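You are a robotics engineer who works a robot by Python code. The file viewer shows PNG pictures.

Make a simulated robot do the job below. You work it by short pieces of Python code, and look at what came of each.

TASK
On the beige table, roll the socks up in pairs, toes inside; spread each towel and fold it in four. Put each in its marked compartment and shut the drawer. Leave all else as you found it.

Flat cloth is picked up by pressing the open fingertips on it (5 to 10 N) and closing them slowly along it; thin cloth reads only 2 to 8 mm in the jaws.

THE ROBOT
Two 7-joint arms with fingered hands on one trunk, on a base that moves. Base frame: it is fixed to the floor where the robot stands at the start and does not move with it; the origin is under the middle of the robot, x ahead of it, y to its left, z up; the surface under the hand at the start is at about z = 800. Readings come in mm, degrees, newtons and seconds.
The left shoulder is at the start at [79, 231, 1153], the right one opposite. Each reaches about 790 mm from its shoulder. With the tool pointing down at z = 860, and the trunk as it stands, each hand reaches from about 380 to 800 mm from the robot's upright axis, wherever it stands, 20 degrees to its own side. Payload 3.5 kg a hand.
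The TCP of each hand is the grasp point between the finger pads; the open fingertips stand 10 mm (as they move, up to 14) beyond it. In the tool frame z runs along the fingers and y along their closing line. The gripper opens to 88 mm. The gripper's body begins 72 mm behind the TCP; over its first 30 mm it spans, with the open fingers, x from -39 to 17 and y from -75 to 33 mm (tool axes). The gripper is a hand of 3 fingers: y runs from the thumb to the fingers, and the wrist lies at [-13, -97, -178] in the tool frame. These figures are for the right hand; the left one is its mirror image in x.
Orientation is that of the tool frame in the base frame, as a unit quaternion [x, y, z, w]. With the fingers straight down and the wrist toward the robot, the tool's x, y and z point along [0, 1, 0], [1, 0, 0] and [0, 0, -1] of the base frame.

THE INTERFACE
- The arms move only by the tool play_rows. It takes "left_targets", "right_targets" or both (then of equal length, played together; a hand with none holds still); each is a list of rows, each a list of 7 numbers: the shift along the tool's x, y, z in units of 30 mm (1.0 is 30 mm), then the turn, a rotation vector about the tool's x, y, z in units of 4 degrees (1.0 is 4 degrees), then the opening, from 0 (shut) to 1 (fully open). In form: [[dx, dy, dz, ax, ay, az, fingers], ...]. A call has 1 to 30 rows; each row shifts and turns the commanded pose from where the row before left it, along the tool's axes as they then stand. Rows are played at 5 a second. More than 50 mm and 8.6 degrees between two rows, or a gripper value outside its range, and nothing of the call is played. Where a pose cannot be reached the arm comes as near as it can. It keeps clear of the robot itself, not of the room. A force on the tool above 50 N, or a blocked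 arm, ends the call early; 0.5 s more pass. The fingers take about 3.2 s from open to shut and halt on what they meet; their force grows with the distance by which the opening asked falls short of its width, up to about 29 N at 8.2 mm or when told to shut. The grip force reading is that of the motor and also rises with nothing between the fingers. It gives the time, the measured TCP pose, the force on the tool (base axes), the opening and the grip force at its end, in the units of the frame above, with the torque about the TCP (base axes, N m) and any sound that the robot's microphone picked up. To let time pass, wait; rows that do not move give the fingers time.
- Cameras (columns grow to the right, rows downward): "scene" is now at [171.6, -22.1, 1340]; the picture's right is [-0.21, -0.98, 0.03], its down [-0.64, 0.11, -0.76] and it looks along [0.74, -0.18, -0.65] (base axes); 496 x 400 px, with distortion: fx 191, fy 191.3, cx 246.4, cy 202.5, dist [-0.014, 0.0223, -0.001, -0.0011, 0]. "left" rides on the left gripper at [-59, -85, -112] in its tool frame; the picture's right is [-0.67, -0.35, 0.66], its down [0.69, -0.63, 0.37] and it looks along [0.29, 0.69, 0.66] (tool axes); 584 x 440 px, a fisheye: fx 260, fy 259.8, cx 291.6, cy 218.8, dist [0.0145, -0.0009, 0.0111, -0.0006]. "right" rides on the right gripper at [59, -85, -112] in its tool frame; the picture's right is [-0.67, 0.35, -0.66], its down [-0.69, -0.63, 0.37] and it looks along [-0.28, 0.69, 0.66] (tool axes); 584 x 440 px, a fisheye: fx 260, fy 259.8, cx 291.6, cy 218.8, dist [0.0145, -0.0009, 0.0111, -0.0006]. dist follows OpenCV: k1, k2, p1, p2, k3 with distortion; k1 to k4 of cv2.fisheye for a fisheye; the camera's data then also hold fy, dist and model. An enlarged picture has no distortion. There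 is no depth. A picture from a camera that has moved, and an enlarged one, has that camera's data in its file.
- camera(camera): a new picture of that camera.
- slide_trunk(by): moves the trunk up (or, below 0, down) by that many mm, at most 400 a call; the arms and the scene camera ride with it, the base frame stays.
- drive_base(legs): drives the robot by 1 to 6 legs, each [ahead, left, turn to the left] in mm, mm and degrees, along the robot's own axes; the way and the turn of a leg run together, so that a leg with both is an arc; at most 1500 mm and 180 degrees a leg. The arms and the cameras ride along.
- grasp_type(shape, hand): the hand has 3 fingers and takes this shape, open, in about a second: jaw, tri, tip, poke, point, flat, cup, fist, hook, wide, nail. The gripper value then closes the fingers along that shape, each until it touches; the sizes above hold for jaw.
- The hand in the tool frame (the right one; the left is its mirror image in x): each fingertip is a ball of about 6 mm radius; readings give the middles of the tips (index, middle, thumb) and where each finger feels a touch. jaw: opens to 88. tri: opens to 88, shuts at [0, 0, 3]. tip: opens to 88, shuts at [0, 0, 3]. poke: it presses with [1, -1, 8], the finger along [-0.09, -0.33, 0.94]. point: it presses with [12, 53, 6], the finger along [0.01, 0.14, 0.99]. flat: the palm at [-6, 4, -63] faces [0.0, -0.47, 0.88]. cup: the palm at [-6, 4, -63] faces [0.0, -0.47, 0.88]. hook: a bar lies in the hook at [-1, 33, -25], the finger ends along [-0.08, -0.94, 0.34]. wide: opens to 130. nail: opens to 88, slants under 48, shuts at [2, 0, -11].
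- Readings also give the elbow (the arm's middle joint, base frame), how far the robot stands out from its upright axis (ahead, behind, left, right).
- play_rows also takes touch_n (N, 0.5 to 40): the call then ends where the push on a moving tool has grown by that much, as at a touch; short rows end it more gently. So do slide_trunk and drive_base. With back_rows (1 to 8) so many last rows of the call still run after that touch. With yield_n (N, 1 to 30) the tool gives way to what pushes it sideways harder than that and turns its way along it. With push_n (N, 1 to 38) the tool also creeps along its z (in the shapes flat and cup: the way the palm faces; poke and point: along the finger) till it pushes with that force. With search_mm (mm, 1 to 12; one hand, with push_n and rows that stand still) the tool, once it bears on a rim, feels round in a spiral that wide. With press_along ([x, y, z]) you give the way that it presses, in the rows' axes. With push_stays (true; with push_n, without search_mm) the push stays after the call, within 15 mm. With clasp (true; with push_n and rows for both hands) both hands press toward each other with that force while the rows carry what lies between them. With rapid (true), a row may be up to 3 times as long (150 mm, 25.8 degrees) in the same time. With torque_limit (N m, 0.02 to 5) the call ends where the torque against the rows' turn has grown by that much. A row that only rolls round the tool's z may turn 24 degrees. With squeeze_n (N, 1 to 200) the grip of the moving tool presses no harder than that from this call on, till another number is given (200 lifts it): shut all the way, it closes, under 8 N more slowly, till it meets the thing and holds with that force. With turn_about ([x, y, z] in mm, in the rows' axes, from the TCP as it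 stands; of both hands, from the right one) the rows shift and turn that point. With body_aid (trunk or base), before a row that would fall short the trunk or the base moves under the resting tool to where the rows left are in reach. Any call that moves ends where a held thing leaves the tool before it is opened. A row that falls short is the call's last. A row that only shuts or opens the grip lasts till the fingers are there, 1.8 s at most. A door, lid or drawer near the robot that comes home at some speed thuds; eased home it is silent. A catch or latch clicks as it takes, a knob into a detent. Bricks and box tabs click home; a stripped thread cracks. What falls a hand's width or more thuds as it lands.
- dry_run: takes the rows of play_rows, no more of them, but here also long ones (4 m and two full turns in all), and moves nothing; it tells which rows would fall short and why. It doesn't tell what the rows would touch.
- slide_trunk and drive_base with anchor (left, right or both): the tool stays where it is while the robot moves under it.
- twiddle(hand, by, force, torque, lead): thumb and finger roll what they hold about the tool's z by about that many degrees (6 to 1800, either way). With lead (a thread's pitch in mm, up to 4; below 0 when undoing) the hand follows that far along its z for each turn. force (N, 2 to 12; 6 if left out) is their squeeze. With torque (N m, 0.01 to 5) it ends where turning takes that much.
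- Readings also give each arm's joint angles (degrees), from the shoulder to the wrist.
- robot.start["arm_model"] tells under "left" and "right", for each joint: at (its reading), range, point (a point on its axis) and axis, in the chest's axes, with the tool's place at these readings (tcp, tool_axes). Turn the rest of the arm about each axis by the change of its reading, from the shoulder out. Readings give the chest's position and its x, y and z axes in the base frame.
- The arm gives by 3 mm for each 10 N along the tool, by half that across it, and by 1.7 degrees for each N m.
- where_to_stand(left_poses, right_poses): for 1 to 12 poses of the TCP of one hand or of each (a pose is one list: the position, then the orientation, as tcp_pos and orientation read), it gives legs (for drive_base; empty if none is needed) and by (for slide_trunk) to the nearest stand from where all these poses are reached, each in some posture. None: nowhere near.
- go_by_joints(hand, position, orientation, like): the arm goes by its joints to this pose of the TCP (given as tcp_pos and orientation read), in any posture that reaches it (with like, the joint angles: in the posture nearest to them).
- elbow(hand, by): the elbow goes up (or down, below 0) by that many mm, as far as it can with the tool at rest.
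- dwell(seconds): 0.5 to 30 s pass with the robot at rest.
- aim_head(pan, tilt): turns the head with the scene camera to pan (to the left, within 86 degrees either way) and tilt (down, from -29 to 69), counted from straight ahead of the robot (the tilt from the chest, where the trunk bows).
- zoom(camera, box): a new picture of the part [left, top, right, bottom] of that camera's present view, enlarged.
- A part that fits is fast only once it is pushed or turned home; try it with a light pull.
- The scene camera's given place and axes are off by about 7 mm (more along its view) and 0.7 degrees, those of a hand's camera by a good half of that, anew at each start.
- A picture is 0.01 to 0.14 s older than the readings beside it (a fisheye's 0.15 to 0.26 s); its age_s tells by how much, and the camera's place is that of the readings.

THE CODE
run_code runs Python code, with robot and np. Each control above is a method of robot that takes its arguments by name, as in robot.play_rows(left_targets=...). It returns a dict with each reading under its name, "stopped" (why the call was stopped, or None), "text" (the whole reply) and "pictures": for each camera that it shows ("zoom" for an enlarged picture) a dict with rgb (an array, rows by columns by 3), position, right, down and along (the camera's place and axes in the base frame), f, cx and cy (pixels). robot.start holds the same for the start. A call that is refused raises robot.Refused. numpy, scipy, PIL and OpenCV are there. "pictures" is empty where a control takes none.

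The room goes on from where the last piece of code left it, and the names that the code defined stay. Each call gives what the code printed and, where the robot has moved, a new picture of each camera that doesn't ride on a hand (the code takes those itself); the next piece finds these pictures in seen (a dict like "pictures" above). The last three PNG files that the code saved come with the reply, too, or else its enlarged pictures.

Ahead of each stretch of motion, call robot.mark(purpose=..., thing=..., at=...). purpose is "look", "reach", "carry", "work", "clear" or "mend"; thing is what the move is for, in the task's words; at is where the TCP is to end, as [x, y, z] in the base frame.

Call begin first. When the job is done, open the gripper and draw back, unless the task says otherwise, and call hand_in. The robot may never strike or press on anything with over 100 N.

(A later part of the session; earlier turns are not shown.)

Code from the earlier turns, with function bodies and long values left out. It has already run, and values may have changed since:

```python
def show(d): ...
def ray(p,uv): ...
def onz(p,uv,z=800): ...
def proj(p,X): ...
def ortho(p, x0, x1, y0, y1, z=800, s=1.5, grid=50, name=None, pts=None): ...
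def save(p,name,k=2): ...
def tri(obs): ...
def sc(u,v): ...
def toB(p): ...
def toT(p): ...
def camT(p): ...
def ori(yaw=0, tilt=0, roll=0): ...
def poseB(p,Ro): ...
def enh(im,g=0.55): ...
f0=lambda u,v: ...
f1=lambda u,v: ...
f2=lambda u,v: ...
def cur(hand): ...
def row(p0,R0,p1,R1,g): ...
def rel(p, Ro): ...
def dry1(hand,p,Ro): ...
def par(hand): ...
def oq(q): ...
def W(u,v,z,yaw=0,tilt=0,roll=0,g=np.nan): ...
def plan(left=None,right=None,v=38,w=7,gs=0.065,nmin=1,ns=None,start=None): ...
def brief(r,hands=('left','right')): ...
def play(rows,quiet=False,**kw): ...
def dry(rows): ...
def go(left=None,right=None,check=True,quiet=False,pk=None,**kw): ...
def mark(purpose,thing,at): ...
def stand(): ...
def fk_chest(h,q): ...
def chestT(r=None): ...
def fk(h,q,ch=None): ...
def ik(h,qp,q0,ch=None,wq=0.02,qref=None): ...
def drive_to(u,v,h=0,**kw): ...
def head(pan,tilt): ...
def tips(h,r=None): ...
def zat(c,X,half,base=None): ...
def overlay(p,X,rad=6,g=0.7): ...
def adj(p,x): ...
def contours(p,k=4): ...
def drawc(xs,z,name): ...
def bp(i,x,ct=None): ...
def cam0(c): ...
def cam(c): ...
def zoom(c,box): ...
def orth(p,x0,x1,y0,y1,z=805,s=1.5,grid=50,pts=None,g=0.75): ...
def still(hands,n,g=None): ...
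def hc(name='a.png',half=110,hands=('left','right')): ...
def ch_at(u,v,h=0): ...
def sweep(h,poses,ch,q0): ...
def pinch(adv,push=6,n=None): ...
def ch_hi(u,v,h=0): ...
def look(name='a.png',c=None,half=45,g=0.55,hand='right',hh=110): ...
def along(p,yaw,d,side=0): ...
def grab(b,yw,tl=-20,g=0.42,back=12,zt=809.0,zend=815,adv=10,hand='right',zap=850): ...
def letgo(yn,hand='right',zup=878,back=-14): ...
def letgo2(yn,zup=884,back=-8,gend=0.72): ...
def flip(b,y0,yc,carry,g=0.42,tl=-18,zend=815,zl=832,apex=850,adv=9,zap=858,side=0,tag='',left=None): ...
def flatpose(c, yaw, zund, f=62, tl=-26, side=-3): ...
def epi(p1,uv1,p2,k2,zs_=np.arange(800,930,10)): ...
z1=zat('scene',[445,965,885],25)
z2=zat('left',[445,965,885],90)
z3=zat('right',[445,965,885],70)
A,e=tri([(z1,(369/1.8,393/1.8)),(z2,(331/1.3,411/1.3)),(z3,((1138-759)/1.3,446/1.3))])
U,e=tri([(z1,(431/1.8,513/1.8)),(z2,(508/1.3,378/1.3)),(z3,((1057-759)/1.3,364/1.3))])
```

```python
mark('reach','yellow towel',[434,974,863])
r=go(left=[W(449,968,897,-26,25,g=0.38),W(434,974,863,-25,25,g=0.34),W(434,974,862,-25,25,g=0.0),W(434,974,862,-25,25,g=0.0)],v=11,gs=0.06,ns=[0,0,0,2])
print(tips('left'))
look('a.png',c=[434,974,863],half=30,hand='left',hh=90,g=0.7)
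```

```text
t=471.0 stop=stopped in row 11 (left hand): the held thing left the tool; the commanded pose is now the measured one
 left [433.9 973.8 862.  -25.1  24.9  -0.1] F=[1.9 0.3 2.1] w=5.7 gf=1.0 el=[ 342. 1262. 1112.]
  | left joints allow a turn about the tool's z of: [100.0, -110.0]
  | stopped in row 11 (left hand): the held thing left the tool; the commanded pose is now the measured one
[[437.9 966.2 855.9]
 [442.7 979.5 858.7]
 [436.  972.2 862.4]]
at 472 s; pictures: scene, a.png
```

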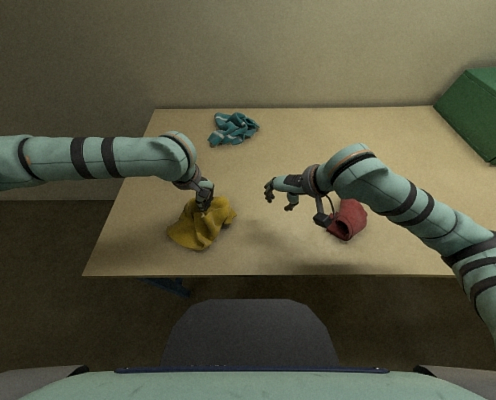

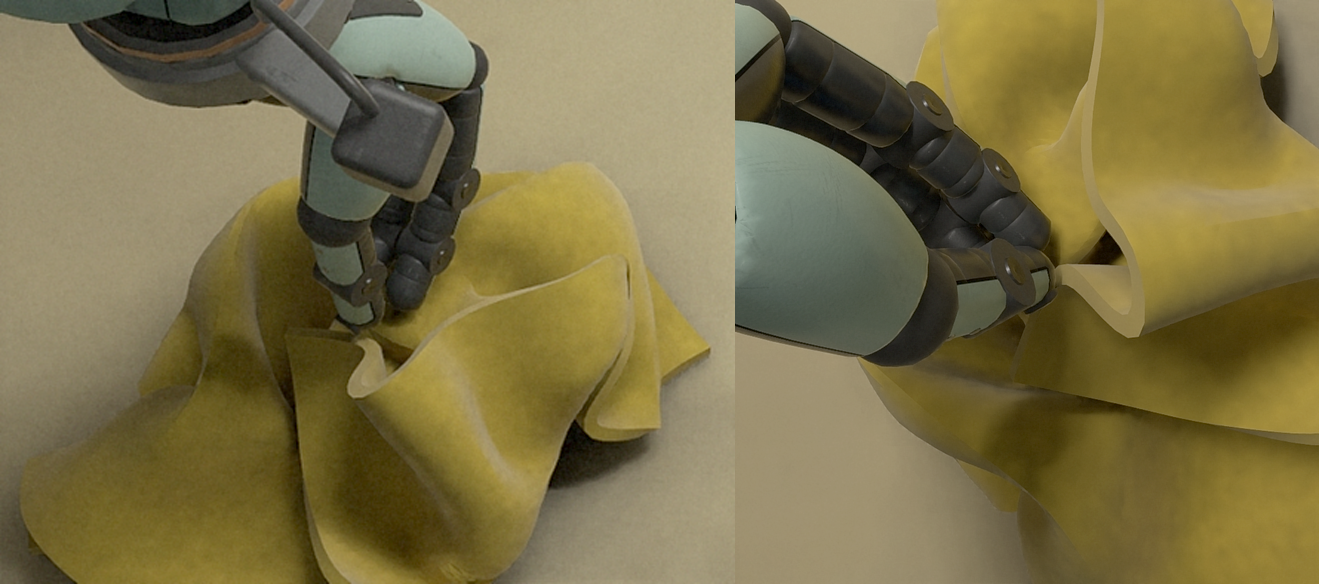

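```python
mark('mend','yellow towel',[420,965,915])
r=go(left=[W(440,971,885,-32,22,g=0.2),W(425,968,918,-65,12,g=0.7)],v=16,gs=0.12)
C0=[415,970,860]
z1=zat('scene',C0,32); z2=zat('left',C0,120); z3=zat('right',C0,90)
save(enh(z1['rgb'],.7),'a.png',1.8); save(np.hstack([enh(z2['rgb'],.7),enh(z3['rgb'],.7)]),'b.png',1.3); print(tips('left'))
```

```text
t=473.6 stop=None
 left [425.1 968.2 918.1 -65.3  11.7   0. ] F=[0.1 0.8 1. ] w=61.2 gf=0.0 el=[ 313. 1298. 1118.]
  | left joints allow a turn about the tool's z of: [90.0, -90.0]
[[ 433.8  934.6  906.6]
 [ 448.5  941.2  907.2]
 [ 409.6 1002.4  923.3]]
at 474 s; pictures: scene, a.png, b.png
```

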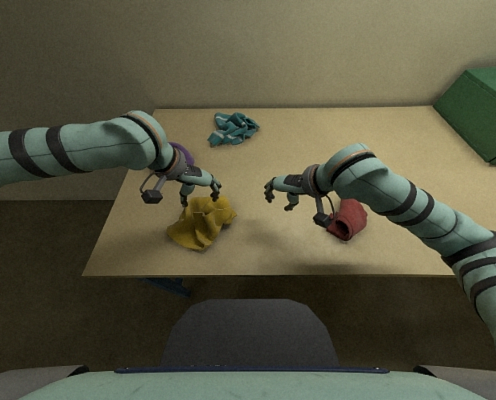

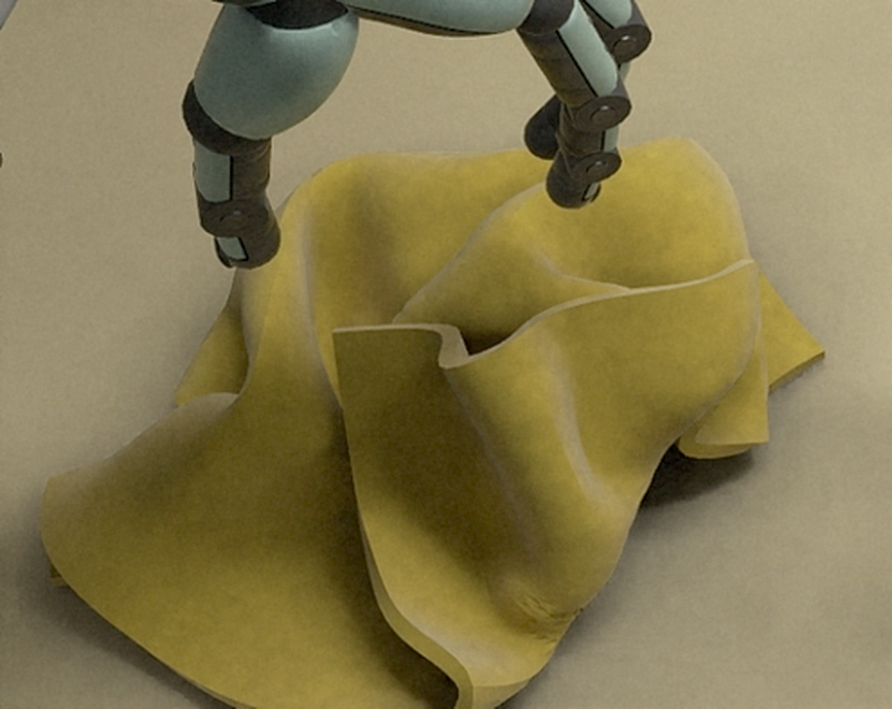

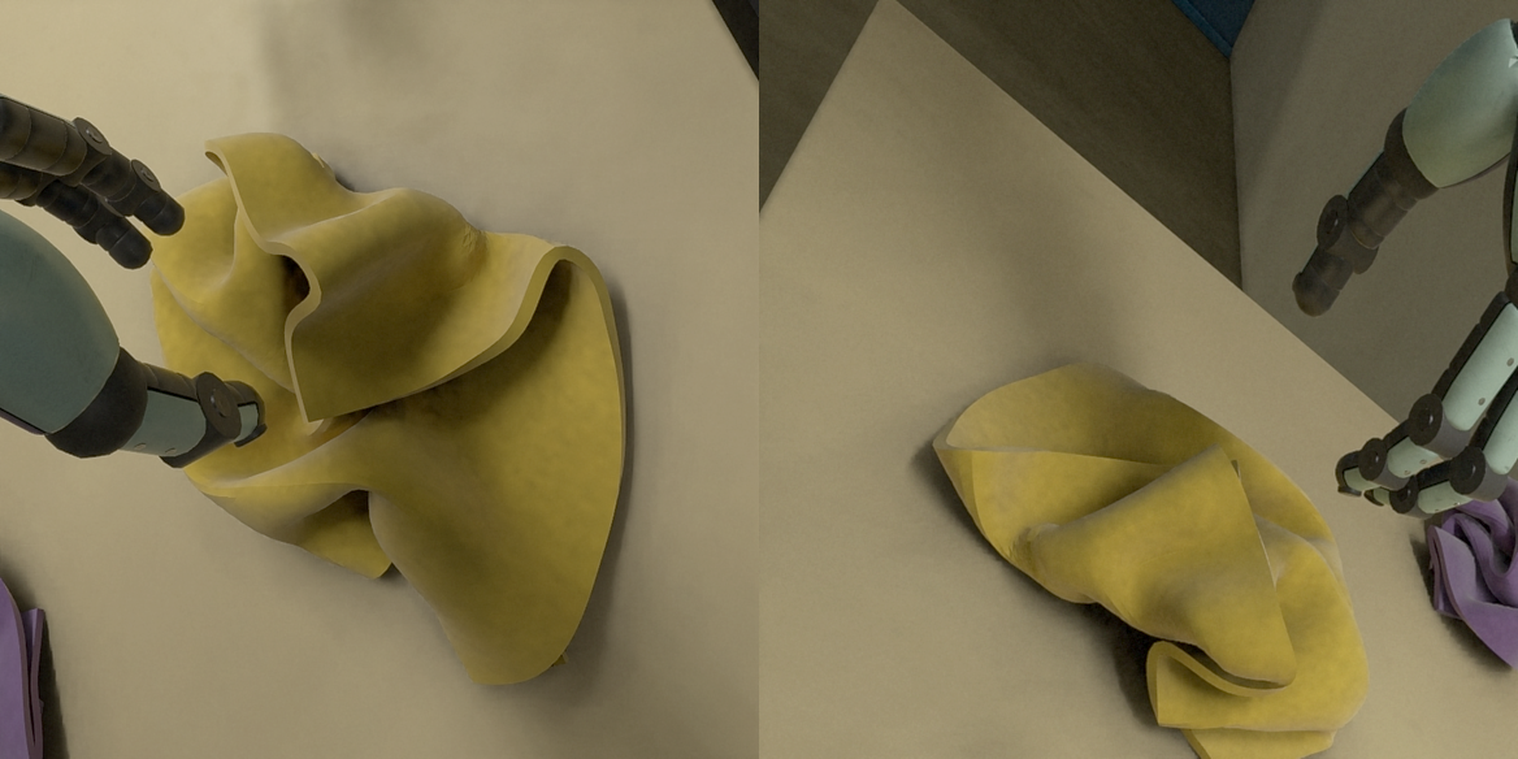

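```python
A,e=tri([(z1,(334/1.8,331/1.8)),(z2,(307/1.3,421/1.3)),(z3,((1236-759)/1.3,461/1.3))]); print(A,e)
U,e=tri([(z1,(441/1.8,364/1.8)),(z2,(319/1.3,297/1.3)),(z3,((1222-759)/1.3,446/1.3))]); print(U,e)
print('bend'); epi(z2,(289/1.3,325/1.3),z1,1.8,np.arange(850,890,4))
print('edge C'); epi(z2,(400/1.3,397/1.3),z1,1.8,np.arange(820,860,5))
print('edge C'); epi(z2,(500/1.3,347/1.3),z1,1.8,np.arange(815,860,5))
```

```text
[ 426.9 1001.9  855.9] [0.7334509494162129, 0.5723291851515588, 0.439387561566757]
[406.3 968.3 877.1] [1.0353839145408124, 1.1996047116543223, 1.6380802863944777]
bend
850 [428. 970. 850.] [471. 337.]
854 [426. 970. 854.] [465. 335.]
858 [425. 971. 858.] [458. 333.]
862 [423. 971. 862.] [452. 331.]
866 [421. 972. 866.] [446. 330.]
870 [420. 973. 870.] [439. 328.]
874 [418. 973. 874.] [433. 326.]
878 [416. 974. 878.] [426. 324.]
882 [414. 974. 882.] [419. 322.]
886 [413. 975. 886.] [412. 320.]
edge C
820 [405. 999. 820.] [371. 471.]
825 [404. 999. 825.] [366. 467.]
830 [403. 999. 830.] [360. 463.]
835 [401. 999. 835.] [355. 460.]
840 [400. 999. 840.] [349. 456.]
845 [399. 999. 845.] [344. 452.]
850 [397. 999. 850.] [338. 448.]
855 [396. 999. 855.] [332. 444.]
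edge C
815 [370. 988. 815.] [398. 609.]
820 [369. 988. 820.] [392. 603.]
825 [368. 989. 825.] [386. 598.]
830 [368. 989. 830.] [380. 592.]
835 [367. 989. 835.] [375. 587.]
840 [367. 989. 840.] [369. 581.]
845 [366. 990. 845.] [363. 575.]
850 [365. 990. 850.] [356. 570.]
855 [365. 990. 855.] [350. 564.]
at 474 s; pictures: none, as the robot has not moved
```

```python
mark('reach','yellow towel',[400,966,850])
r=go(left=[W(408,967,892,-72,12,g=0.68),W(400,966,850,-75,10,g=0.62),W(400,966,849,-75,10,g=0.0),W(400,966,849,-75,10,g=0.0)],v=14,gs=0.06,ns=[0,0,0,2])
print(tips('left'))
look('a.png',c=[400,966,850],half=36,hand='left',hh=110,g=0.7)
```

```text
t=478.8 stop=None
 left [399.6 966.5 848.8 -75.   10.2  -0.3] F=[1.  1.7 2.1] w=8.1 gf=28.8 el=[ 299. 1302. 1070.]
  | left_mean force: [1.19, 1.49, 2.43]
  | right_mean force: [1.25, -1.65, -0.2]
  | left joints allow a turn about the tool's z of: [260.0, -90.0]
[[397.7 957.5 843.6]
 [411.7 958.9 844.5]
 [399.4 970.1 849.3]]
at 479 s; pictures: scene, a.png
```

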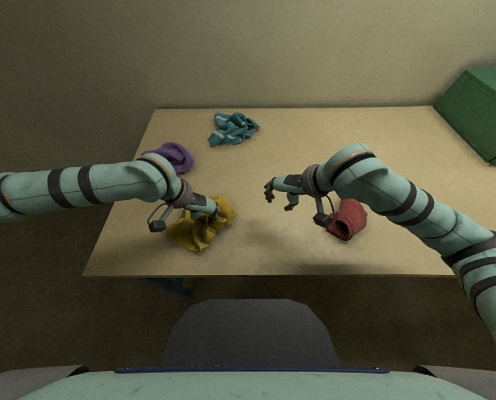

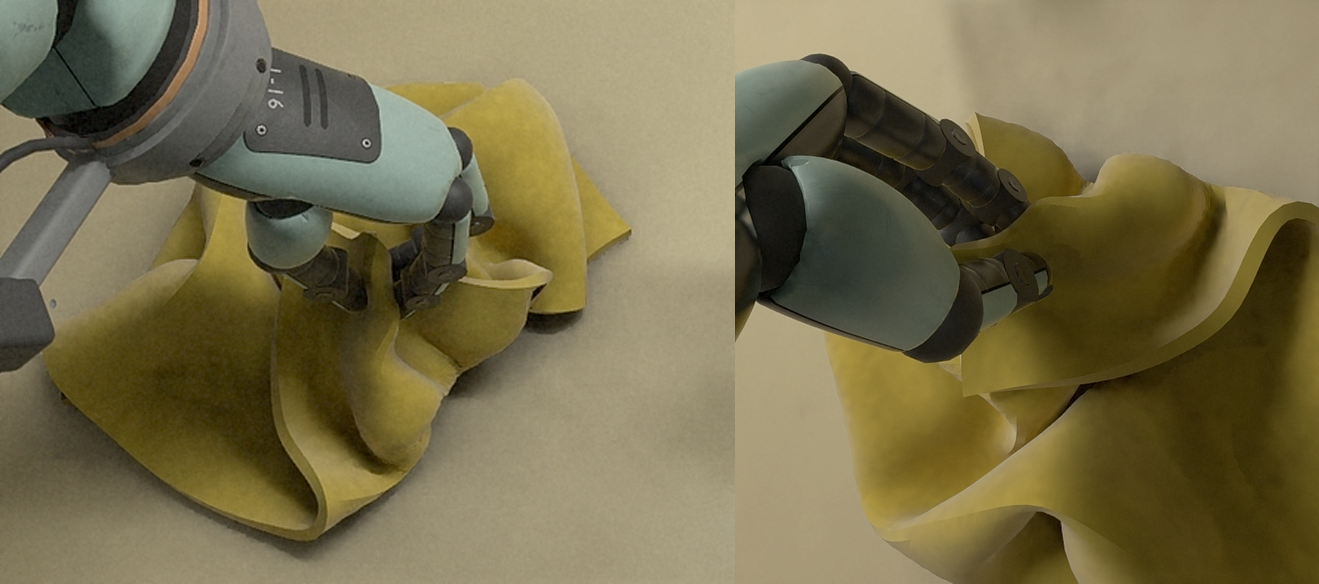

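```python
mark('work','yellow towel',[440,1035,935])
r=go(left=[W(410,985,895,-70,6),W(440,1035,935,-55,0)],v=22)
C0=[440,950,840]
z1=zat('scene',C0,55); z3=zat('right',C0,130)
save(enh(z1['rgb'],.7),'a.png',2.2); save(enh(z3['rgb'],.7),'b.png',1.5)
```

```text
t=480.5 stop=None
 left [ 439.3 1035.5  935.6  -54.7   -0.2   -0.1] F=[-0.2 -0.3  1.2] w=6.8 gf=28.9 el=[ 228. 1358. 1139.]
  | left joints allow a turn about the tool's z of: [100.0, -90.0]
at 481 s; pictures: scene, a.png, b.png
```

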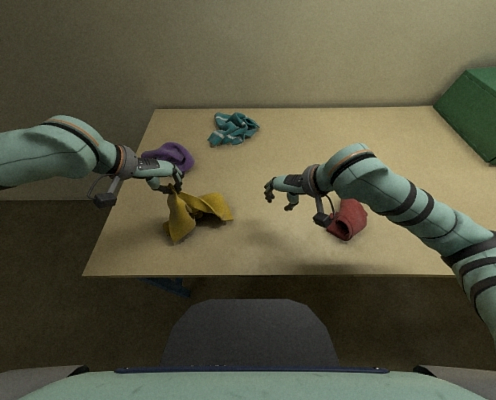

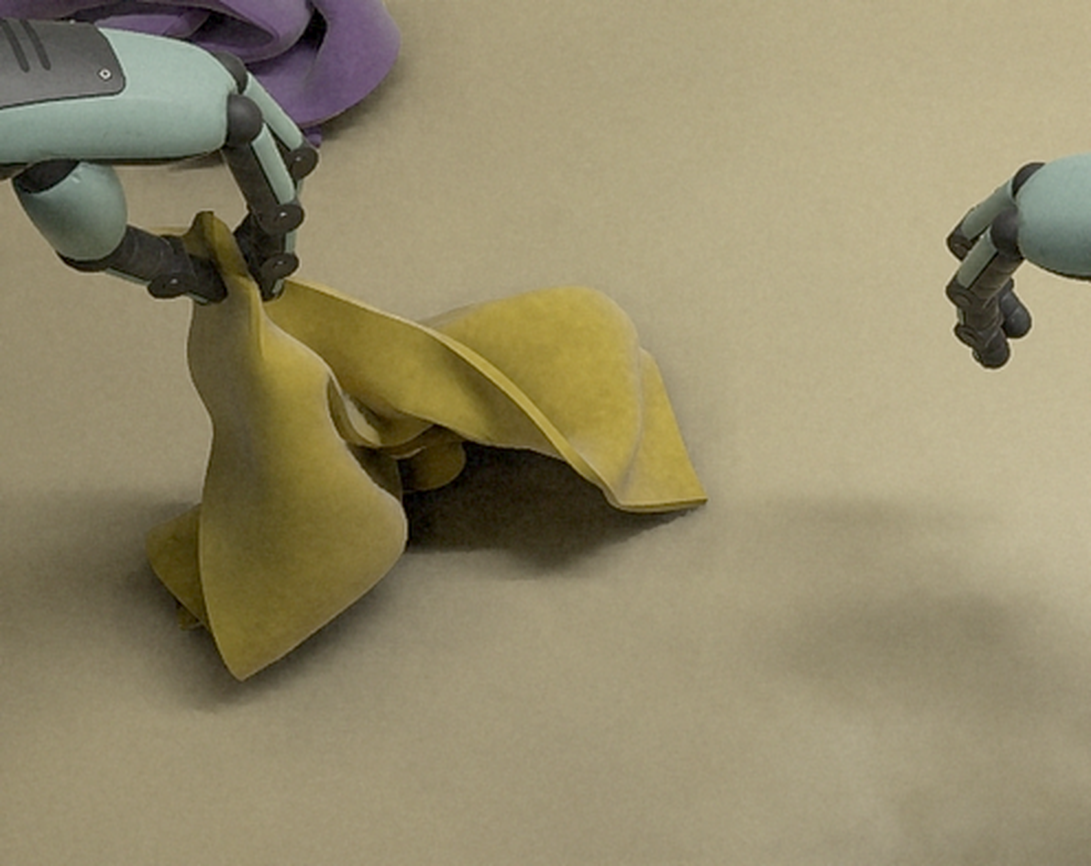

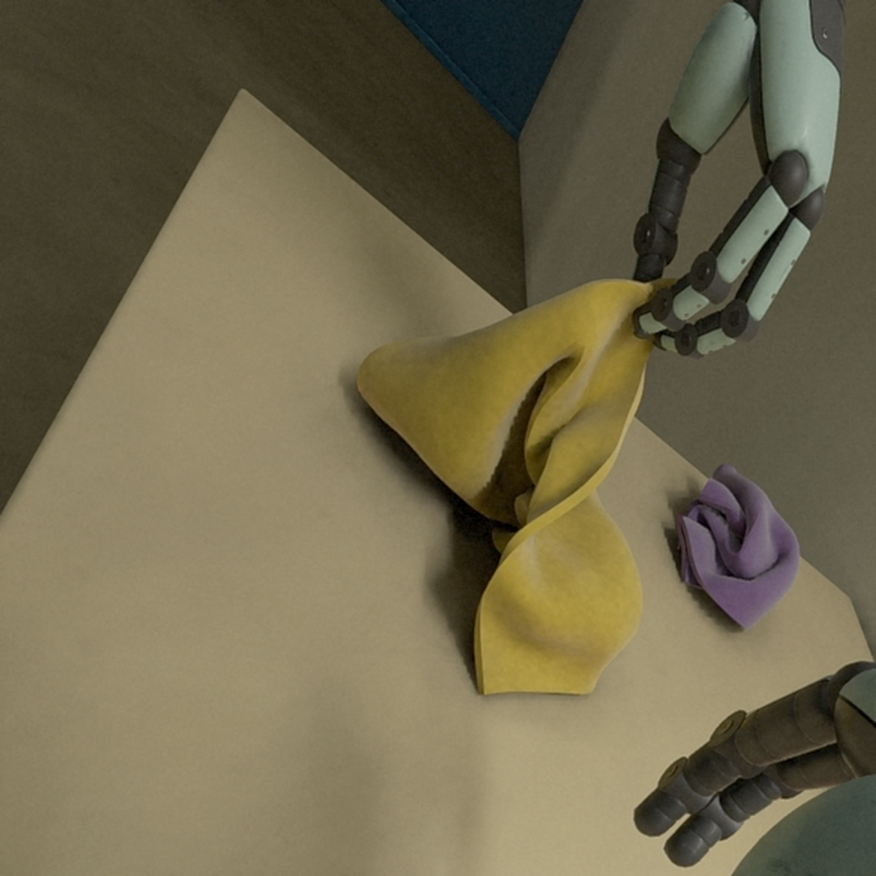

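```python
B,e=tri([(z1,(706/2.2,500/2.2)),(z3,(483/1.5,691/1.5))]); print(B,e)
print(onz(z1,(645/2.2,350/2.2),804),onz(z3,(590/1.5,692/1.5),804))
print(tri([(z1,(618/2.2,503/2.2)),(z3,(481/1.5,610/1.5))]))
print(tri([(z1,(575/2.2,288/2.2)),(z3,(640/1.5,600/1.5))]))
```

```text
[431.1 893.6 806.8] [0.4202257006405536, 0.42022570064070564]
[[500.7 920.8 804. ]] [[500.5 920.  804. ]]
(array([420.2, 924.3, 825.8]), [0.31846641738913445, 0.3184664173891502])
(array([491. , 940.5, 862.3]), [0.4143822448341668, 0.4143822448340462])
at 481 s; pictures: none, as the robot has not moved
```

```python
mark('reach','yellow towel',[442,914,812])
r=go(right=[W(424,880,865,38,-4,g=0.42),W(428,904,818,35,-4,g=0.42)],v=[30,14])
r=play(still(['right'],4),push_n=6)
r=pinch({'right':17})
look('a.png',half=36,hand='right',hh=110,g=0.7)
```

```text
t=482.9 stop=None
 right [428.5 904.3 818.4  34.8  -4.    0.2] F=[-0.1 -0.2  1.9] w=35.6 gf=0.1 el=[287. 562. 904.]
  | right joints allow a turn about the tool's z of: [50.0, -180.0]
t=484.1 stop=None
 right [428.2 904.8 815.4  34.9  -4.    0.2] F=[-0.   0.1  2.8] w=36.1 gf=0.1 el=[286. 562. 903.]
  | left_mean force: [-0.86, 0.19, 1.43]
  | right_mean force: [-0.08, -0.05, 2.4]
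  | right joints allow a turn about the tool's z of: [50.0, -180.0]
t=486.9 stop=None
 right [442.9 914.4 813.   34.8  -4.    0.2] F=[ 0.8 -1.4  5.7] w=6.4 gf=29.1 el=[293. 572. 907.]
  | left_mean force: [-0.86, 0.22, 1.4]
  | right_mean force: [0.61, -1.65, 5.36]
  | right joints allow a turn about the tool's z of: [50.0, -180.0]
at 487 s; pictures: scene, a.png
```

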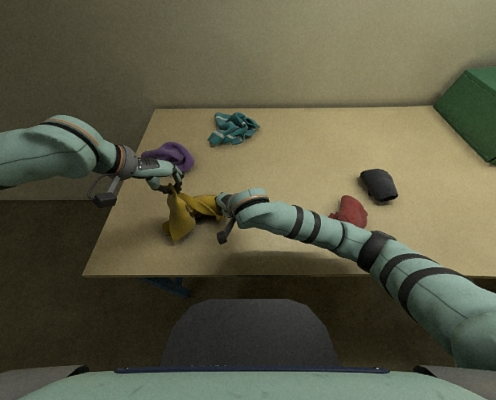

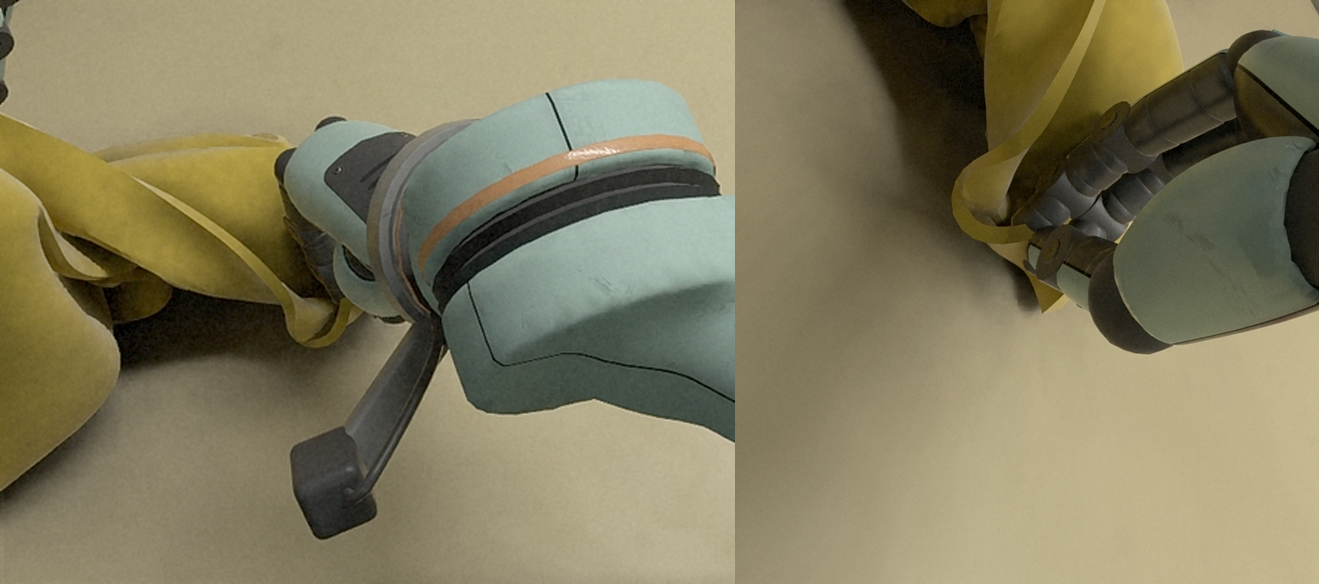

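```python
mark('work','yellow towel',[520,800,1090])
r=go(left=[W(460,1025,985,-45,-5),W(520,990,1090,-25,-25)],right=[W(455,880,900,28,-10),W(520,800,1090,20,-25)],v=30)
p=cam('scene'); save(enh(p['rgb'],0.8),'a.png',2)
z1=zat('scene',[520,895,950],85); save(enh(z1['rgb'],.7),'b.png',2)
```

```text
t=491.0 stop=None
 left [ 520.1  989.  1090.4  -24.9  -25.3    0.2] F=[-1.3  0.1  1.7] w=6.4 gf=29.0 el=[ 271. 1332. 1161.]
 right [ 519.6  800.5 1089.2   20.1  -24.9   -0.4] F=[ 1.4 -0.4  0. ] w=0.4 gf=28.8 el=[356. 543. 996.]
  | left joints allow a turn about the tool's z of: [140.0, -60.0]
  | right joints allow a turn about the tool's z of: [20.0, -160.0]
at 492 s; pictures: scene, a.png, b.png
```

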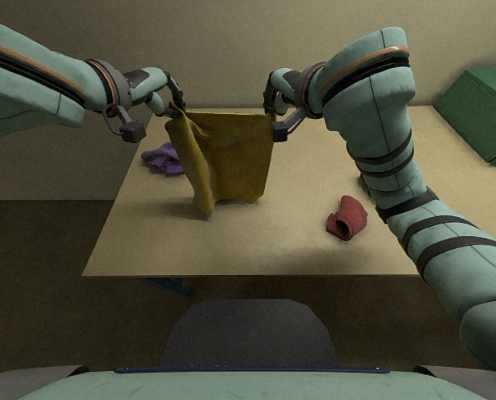

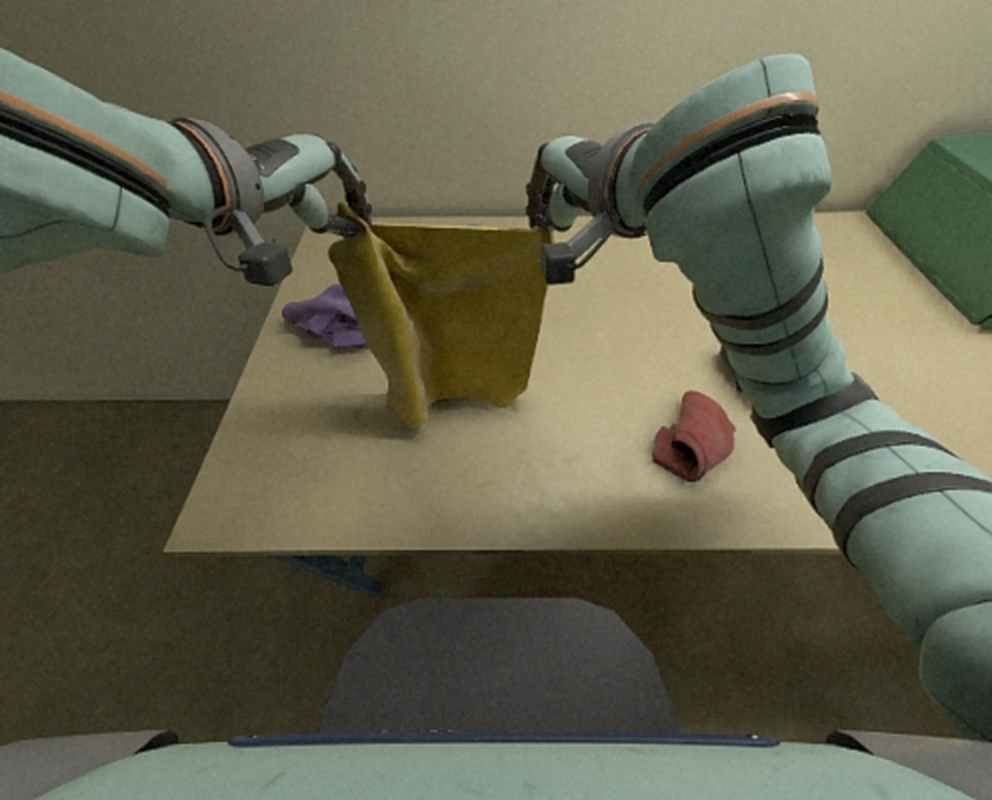

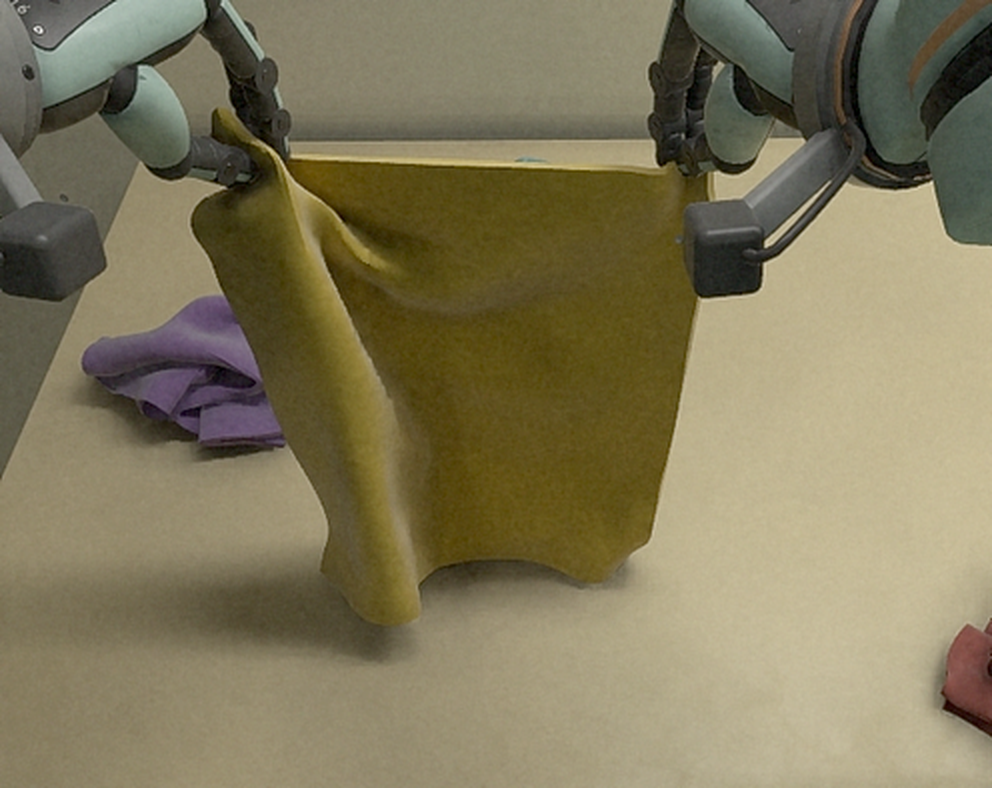

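```python
pl=cam('left');pr=cam('right')
save(np.hstack([enh(pl['rgb'],.7),enh(pr['rgb'],.7)]),'a.png',1.3); hc('b.png',80)
```

```text
at 494 s; pictures: a.png, b.png
```

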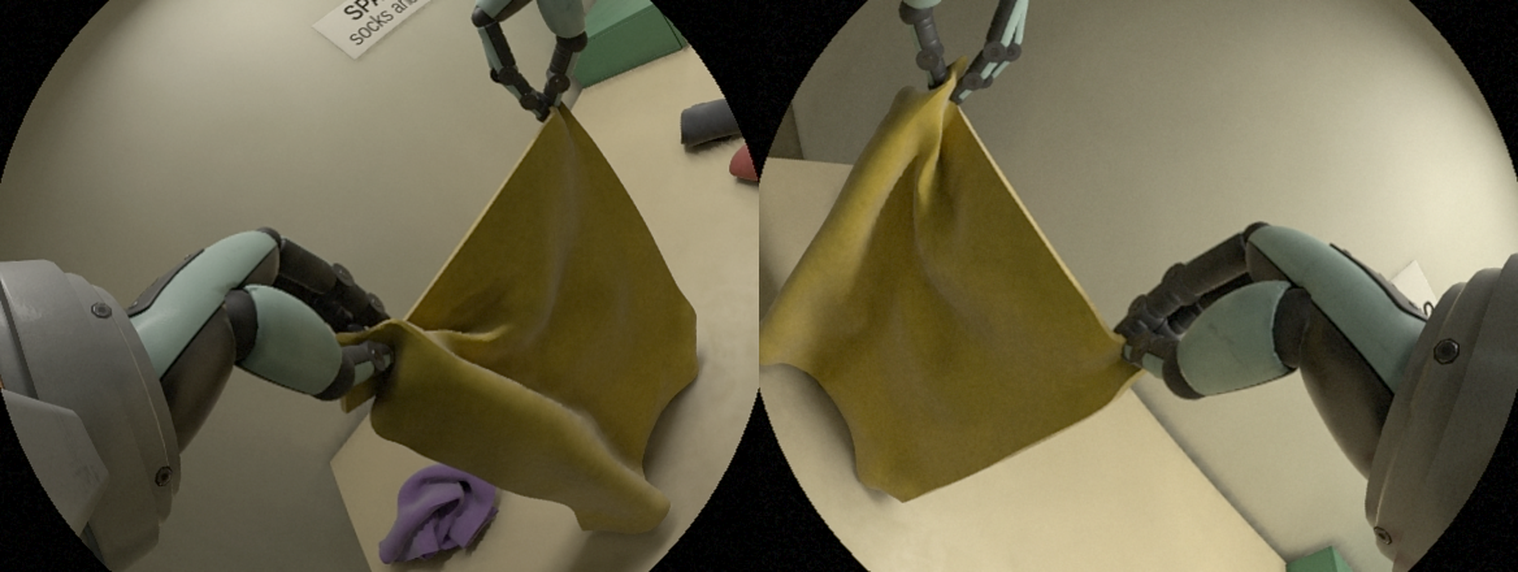

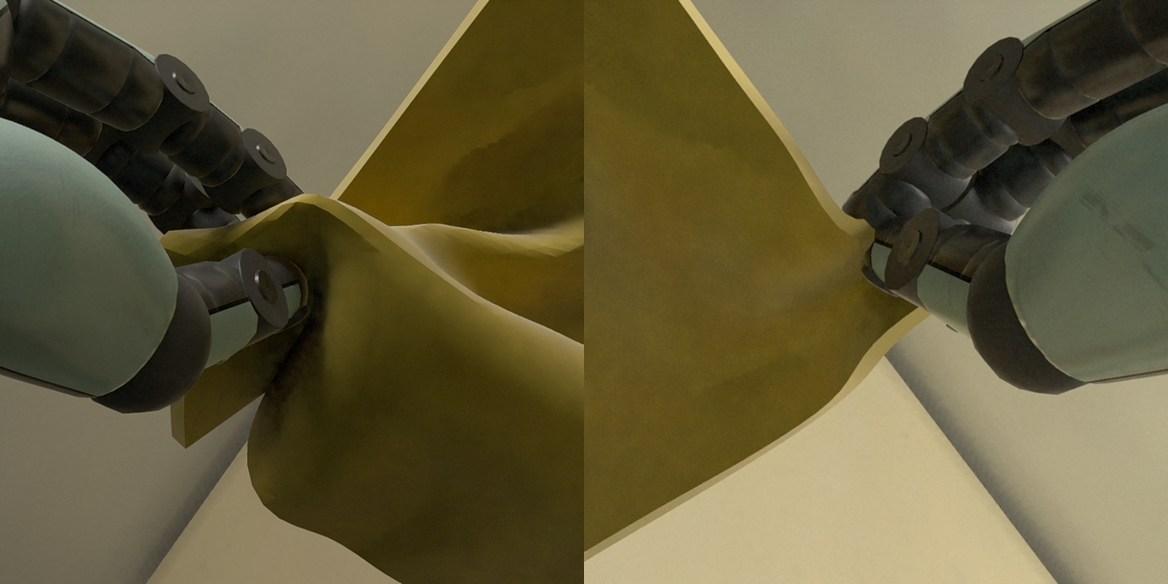

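```python
mark('work','yellow towel',[400,725,824])
L=[W(620,945,1105,-25,-28),W(685,915,1098,-25,-30),W(640,912,1060,-25,-30),W(520,912,935,-25,-22),W(430,912,848,-25,-14),W(398,912,830,-25,-10)]
Rr=[W(620,758,1105,18,-28),W(685,728,1098,16,-30),W(640,725,1060,16,-30),W(520,725,935,16,-22),W(430,725,845,16,-14),W(398,725,822,16,-10)]
r=go(left=L,right=Rr,v=[30,25,22,26,24,14])
p=cam('scene'); save(enh(p['rgb'],0.8),'a.png',2)
z1=zat('scene',[520,850,805],75); save(enh(z1['rgb'],.7),'b.png',2)
```

```text
t=500.5 stop=None
 left [396.7 912.2 830.4 -25.3  -9.7  -0. ] F=[0.5 2.1 1.9] w=6.2 gf=28.9 el=[ 273. 1263.  963.]
 right [398.6 726.1 821.4  16.  -10.1   0.1] F=[ 0.3 -0.9 -0.1] w=0.2 gf=29.2 el=[124. 468. 862.]
  | left joints allow a turn about the tool's z of: [70.0, -70.0]
  | right joints allow a turn about the tool's z of: [60.0, -310.0]
at 501 s; pictures: scene, a.png, b.png
```

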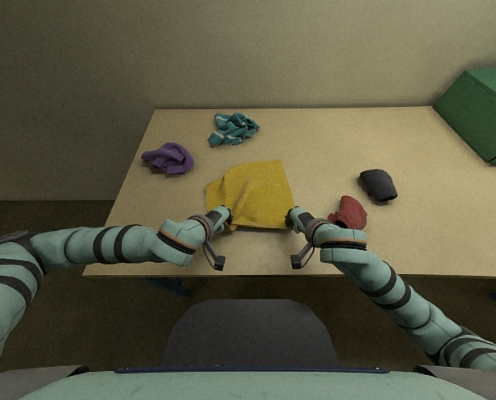

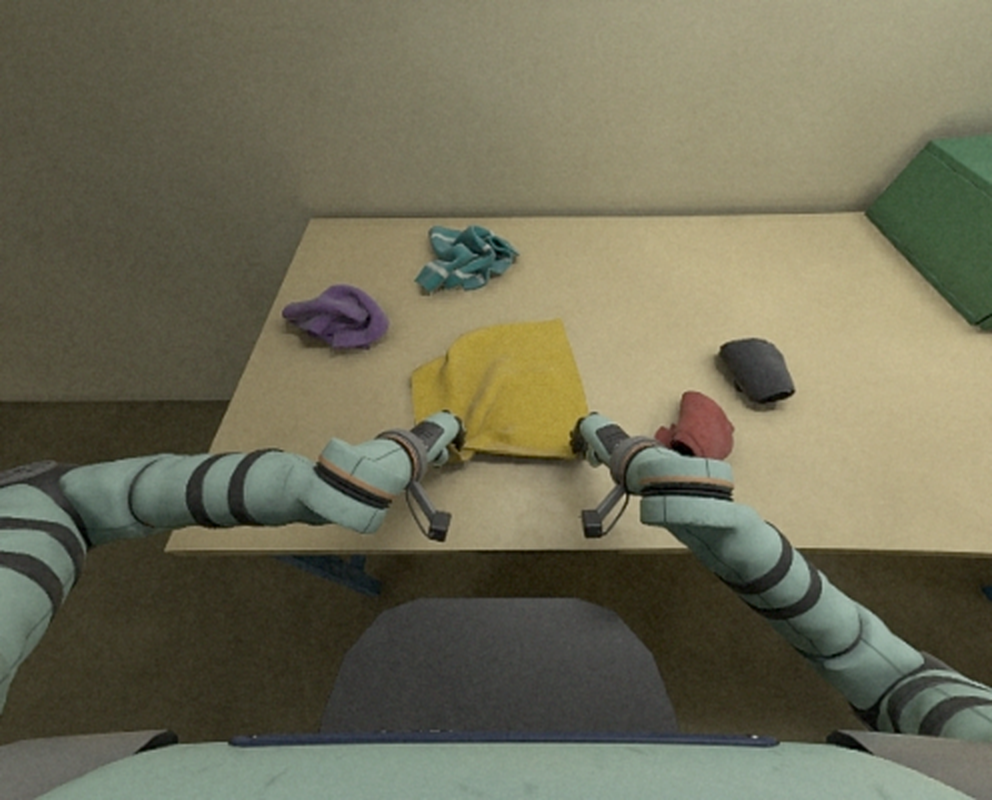

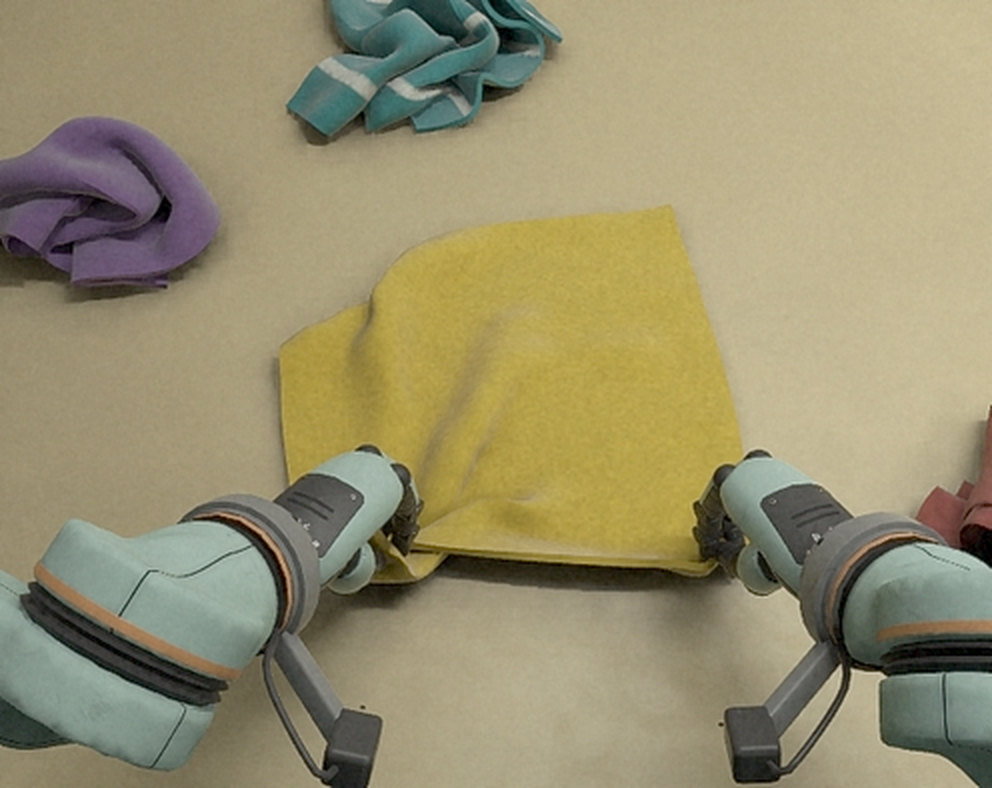

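```python
mark('clear','yellow towel',[385,960,885])
p0=par('left')
r=go(left=[W(*along(p0,-25,-14),829,-25,-8,g=0.38),W(*along(p0,-25,-36),842,-27,-6,g=0.45),W(375,950,890,-35,-4,g=0.45)],v=14,gs=0.09)
C0=[450,960,810]
z1=zat('scene',[500,900,805],65); z2=zat('left',C0,140); z3=zat('right',[420,930,810],90)
save(enh(z1['rgb'],.7),'a.png',2.2); save(np.hstack([enh(z2['rgb'],.7),enh(z3['rgb'],.7)]),'b.png',1.3); print(tips('left'))
```

```text
NOT PLAYED left hand would fall short: row 7, 8, 9, 10 (row 7: joint 4 at its end (1 is at the shoulder); short by 7.0 mm and 1.0 degrees; the last pose is in reach with the trunk moved by 50.0 mm; with body_aid the robot looks for a place from which the rows are in reach)
Traceback (most recent call last):
  File "code132", line 3, in <module>
    r=go(left=[W(*along(p0,-25,-14),829,-25,-8,g=0.38),W(*along(p0,-25,-36),842,-27,-6,g=0.45),W(375,950,890,-35,-4,g=0.45)],v=14,gs=0.09)
  File "code14", line 78, in go
    if not ok: print('NOT PLAYED',t); raise RuntimeError('unreachable')
                                      ^^^^^^^^^^^^^^^^^^^^^^^^^^^^^^^^^
RuntimeError: unreachable
at 501 s; pictures: scene
```

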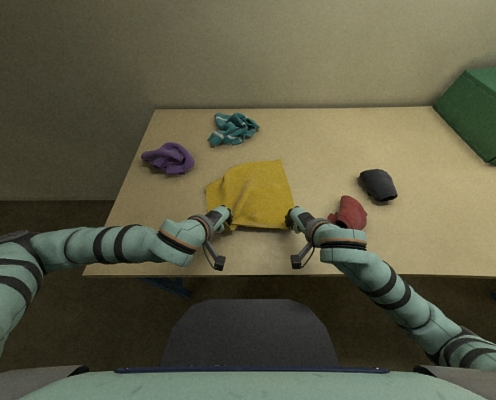

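```python
r=go(left=[W(*along(p0,-25,-14),829,-28,-8,g=0.38),W(*along(p0,-30,-36),842,-42,-6,g=0.45),W(385,955,885,-60,-4,g=0.45)],v=14,gs=0.09)
C0=[450,960,810]
z1=zat('scene',[500,900,805],65); z2=zat('left',C0,140); z3=zat('right',[420,930,810],90)
save(enh(z1['rgb'],.7),'a.png',2.2); save(np.hstack([enh(z2['rgb'],.7),enh(z3['rgb'],.7)]),'b.png',1.3); print(tips('left'))
```

```text
t=503.2 stop=None
 left [384.7 955.5 885.  -59.8  -4.3   0.1] F=[ 0.5 -0.3  0.3] w=38.7 gf=0.1 el=[ 269. 1332. 1101.]
  | left joints allow a turn about the tool's z of: [280.0, -10.0]
[[393.3 931.4 884. ]
 [406.4 939.2 883.5]
 [371.6 978.1 881.1]]
at 503 s; pictures: scene, a.png, b.png
```

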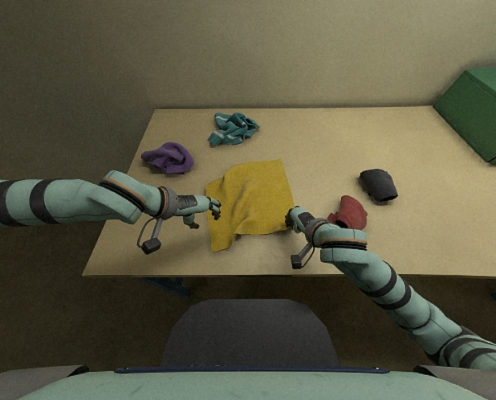

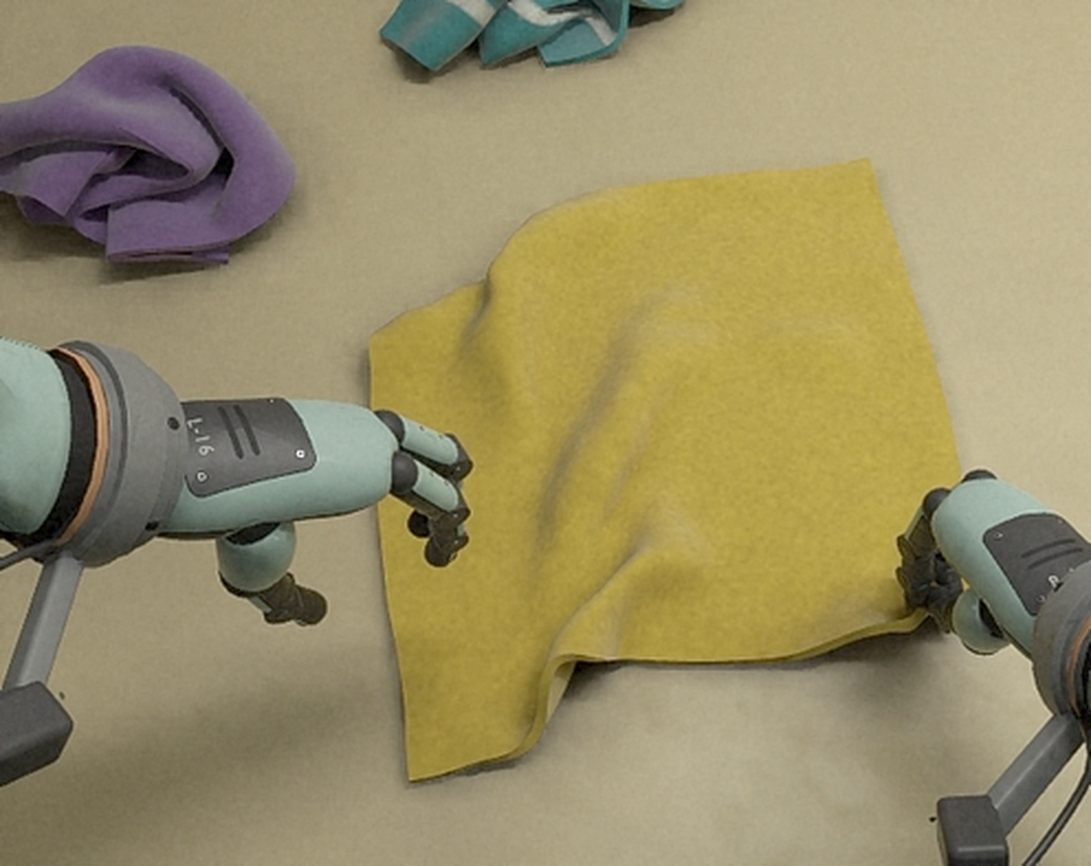

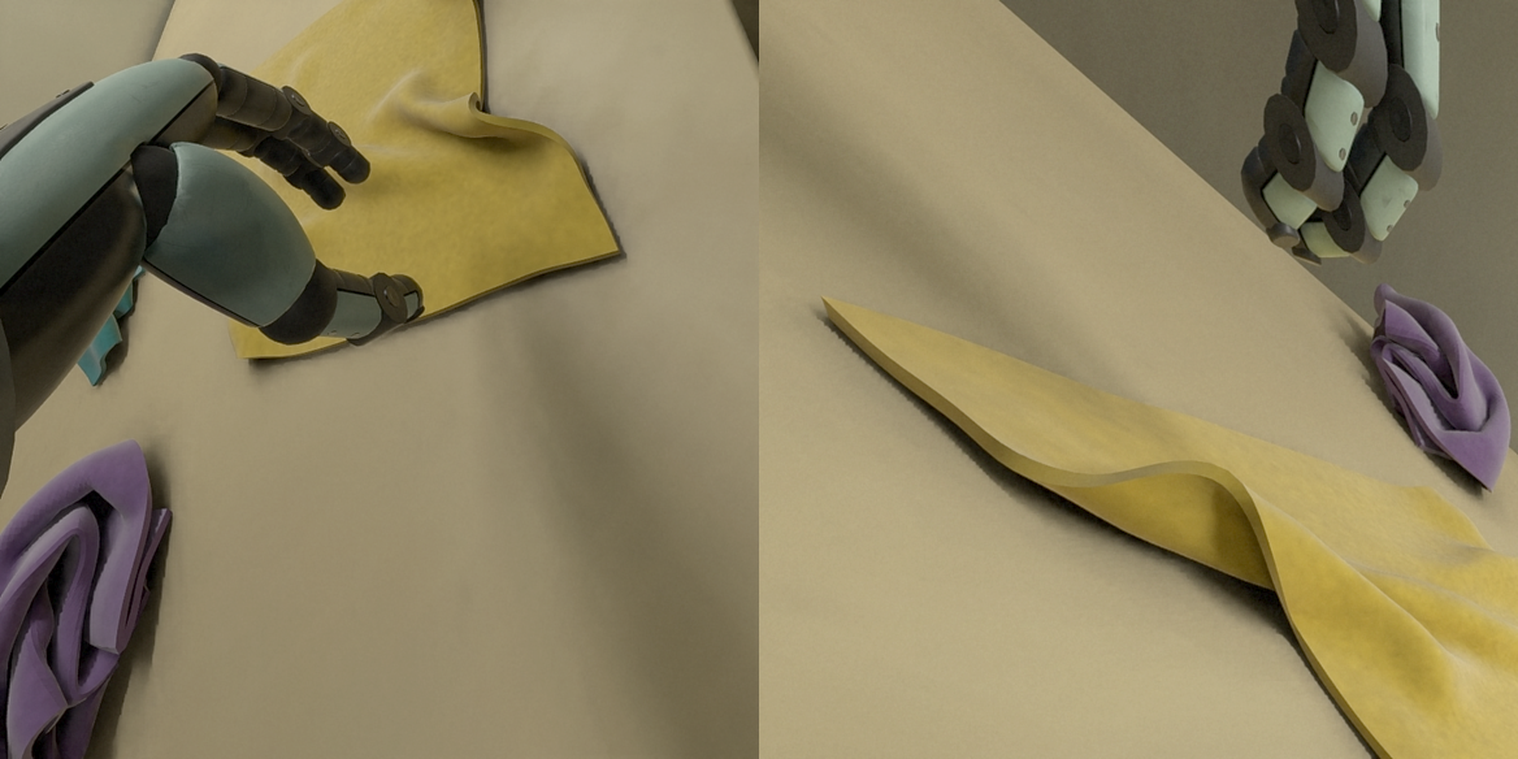

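```python
save(orth(z1,300,720,660,1060,z=804,s=2.2),'a.png',1)
for n,uv in dict(A=(410,778),C=(371,349),C2=(375,335),D=(869,159),k=(483,283),k2=(540,213)).items(): print(n,onz(z1,np.array(uv)/2.2,804))
print(tri([(z1,(371/2.2,349/2.2)),(z2,(240/1.3,358/1.3))]))
print(tri([(z1,(410/2.2,778/2.2)),(z2,(620/1.3,252/1.3))]))
```

```text
A [[333. 950. 804.]]
C [[553.2 990.  804. ]]
C2 [[562. 989. 804.]]
D [[683.1 726.2 804. ]]
k [[595.6 936.2 804. ]]
k2 [[644.4 908.3 804. ]]
(array([543.1, 987.6, 819.2]), [1.7685462445141216, 1.7685462445141782])
(array([332.2, 949.9, 804.4]), [0.6439741086542666, 0.6439741086544123])
at 503 s; pictures: a.png
```

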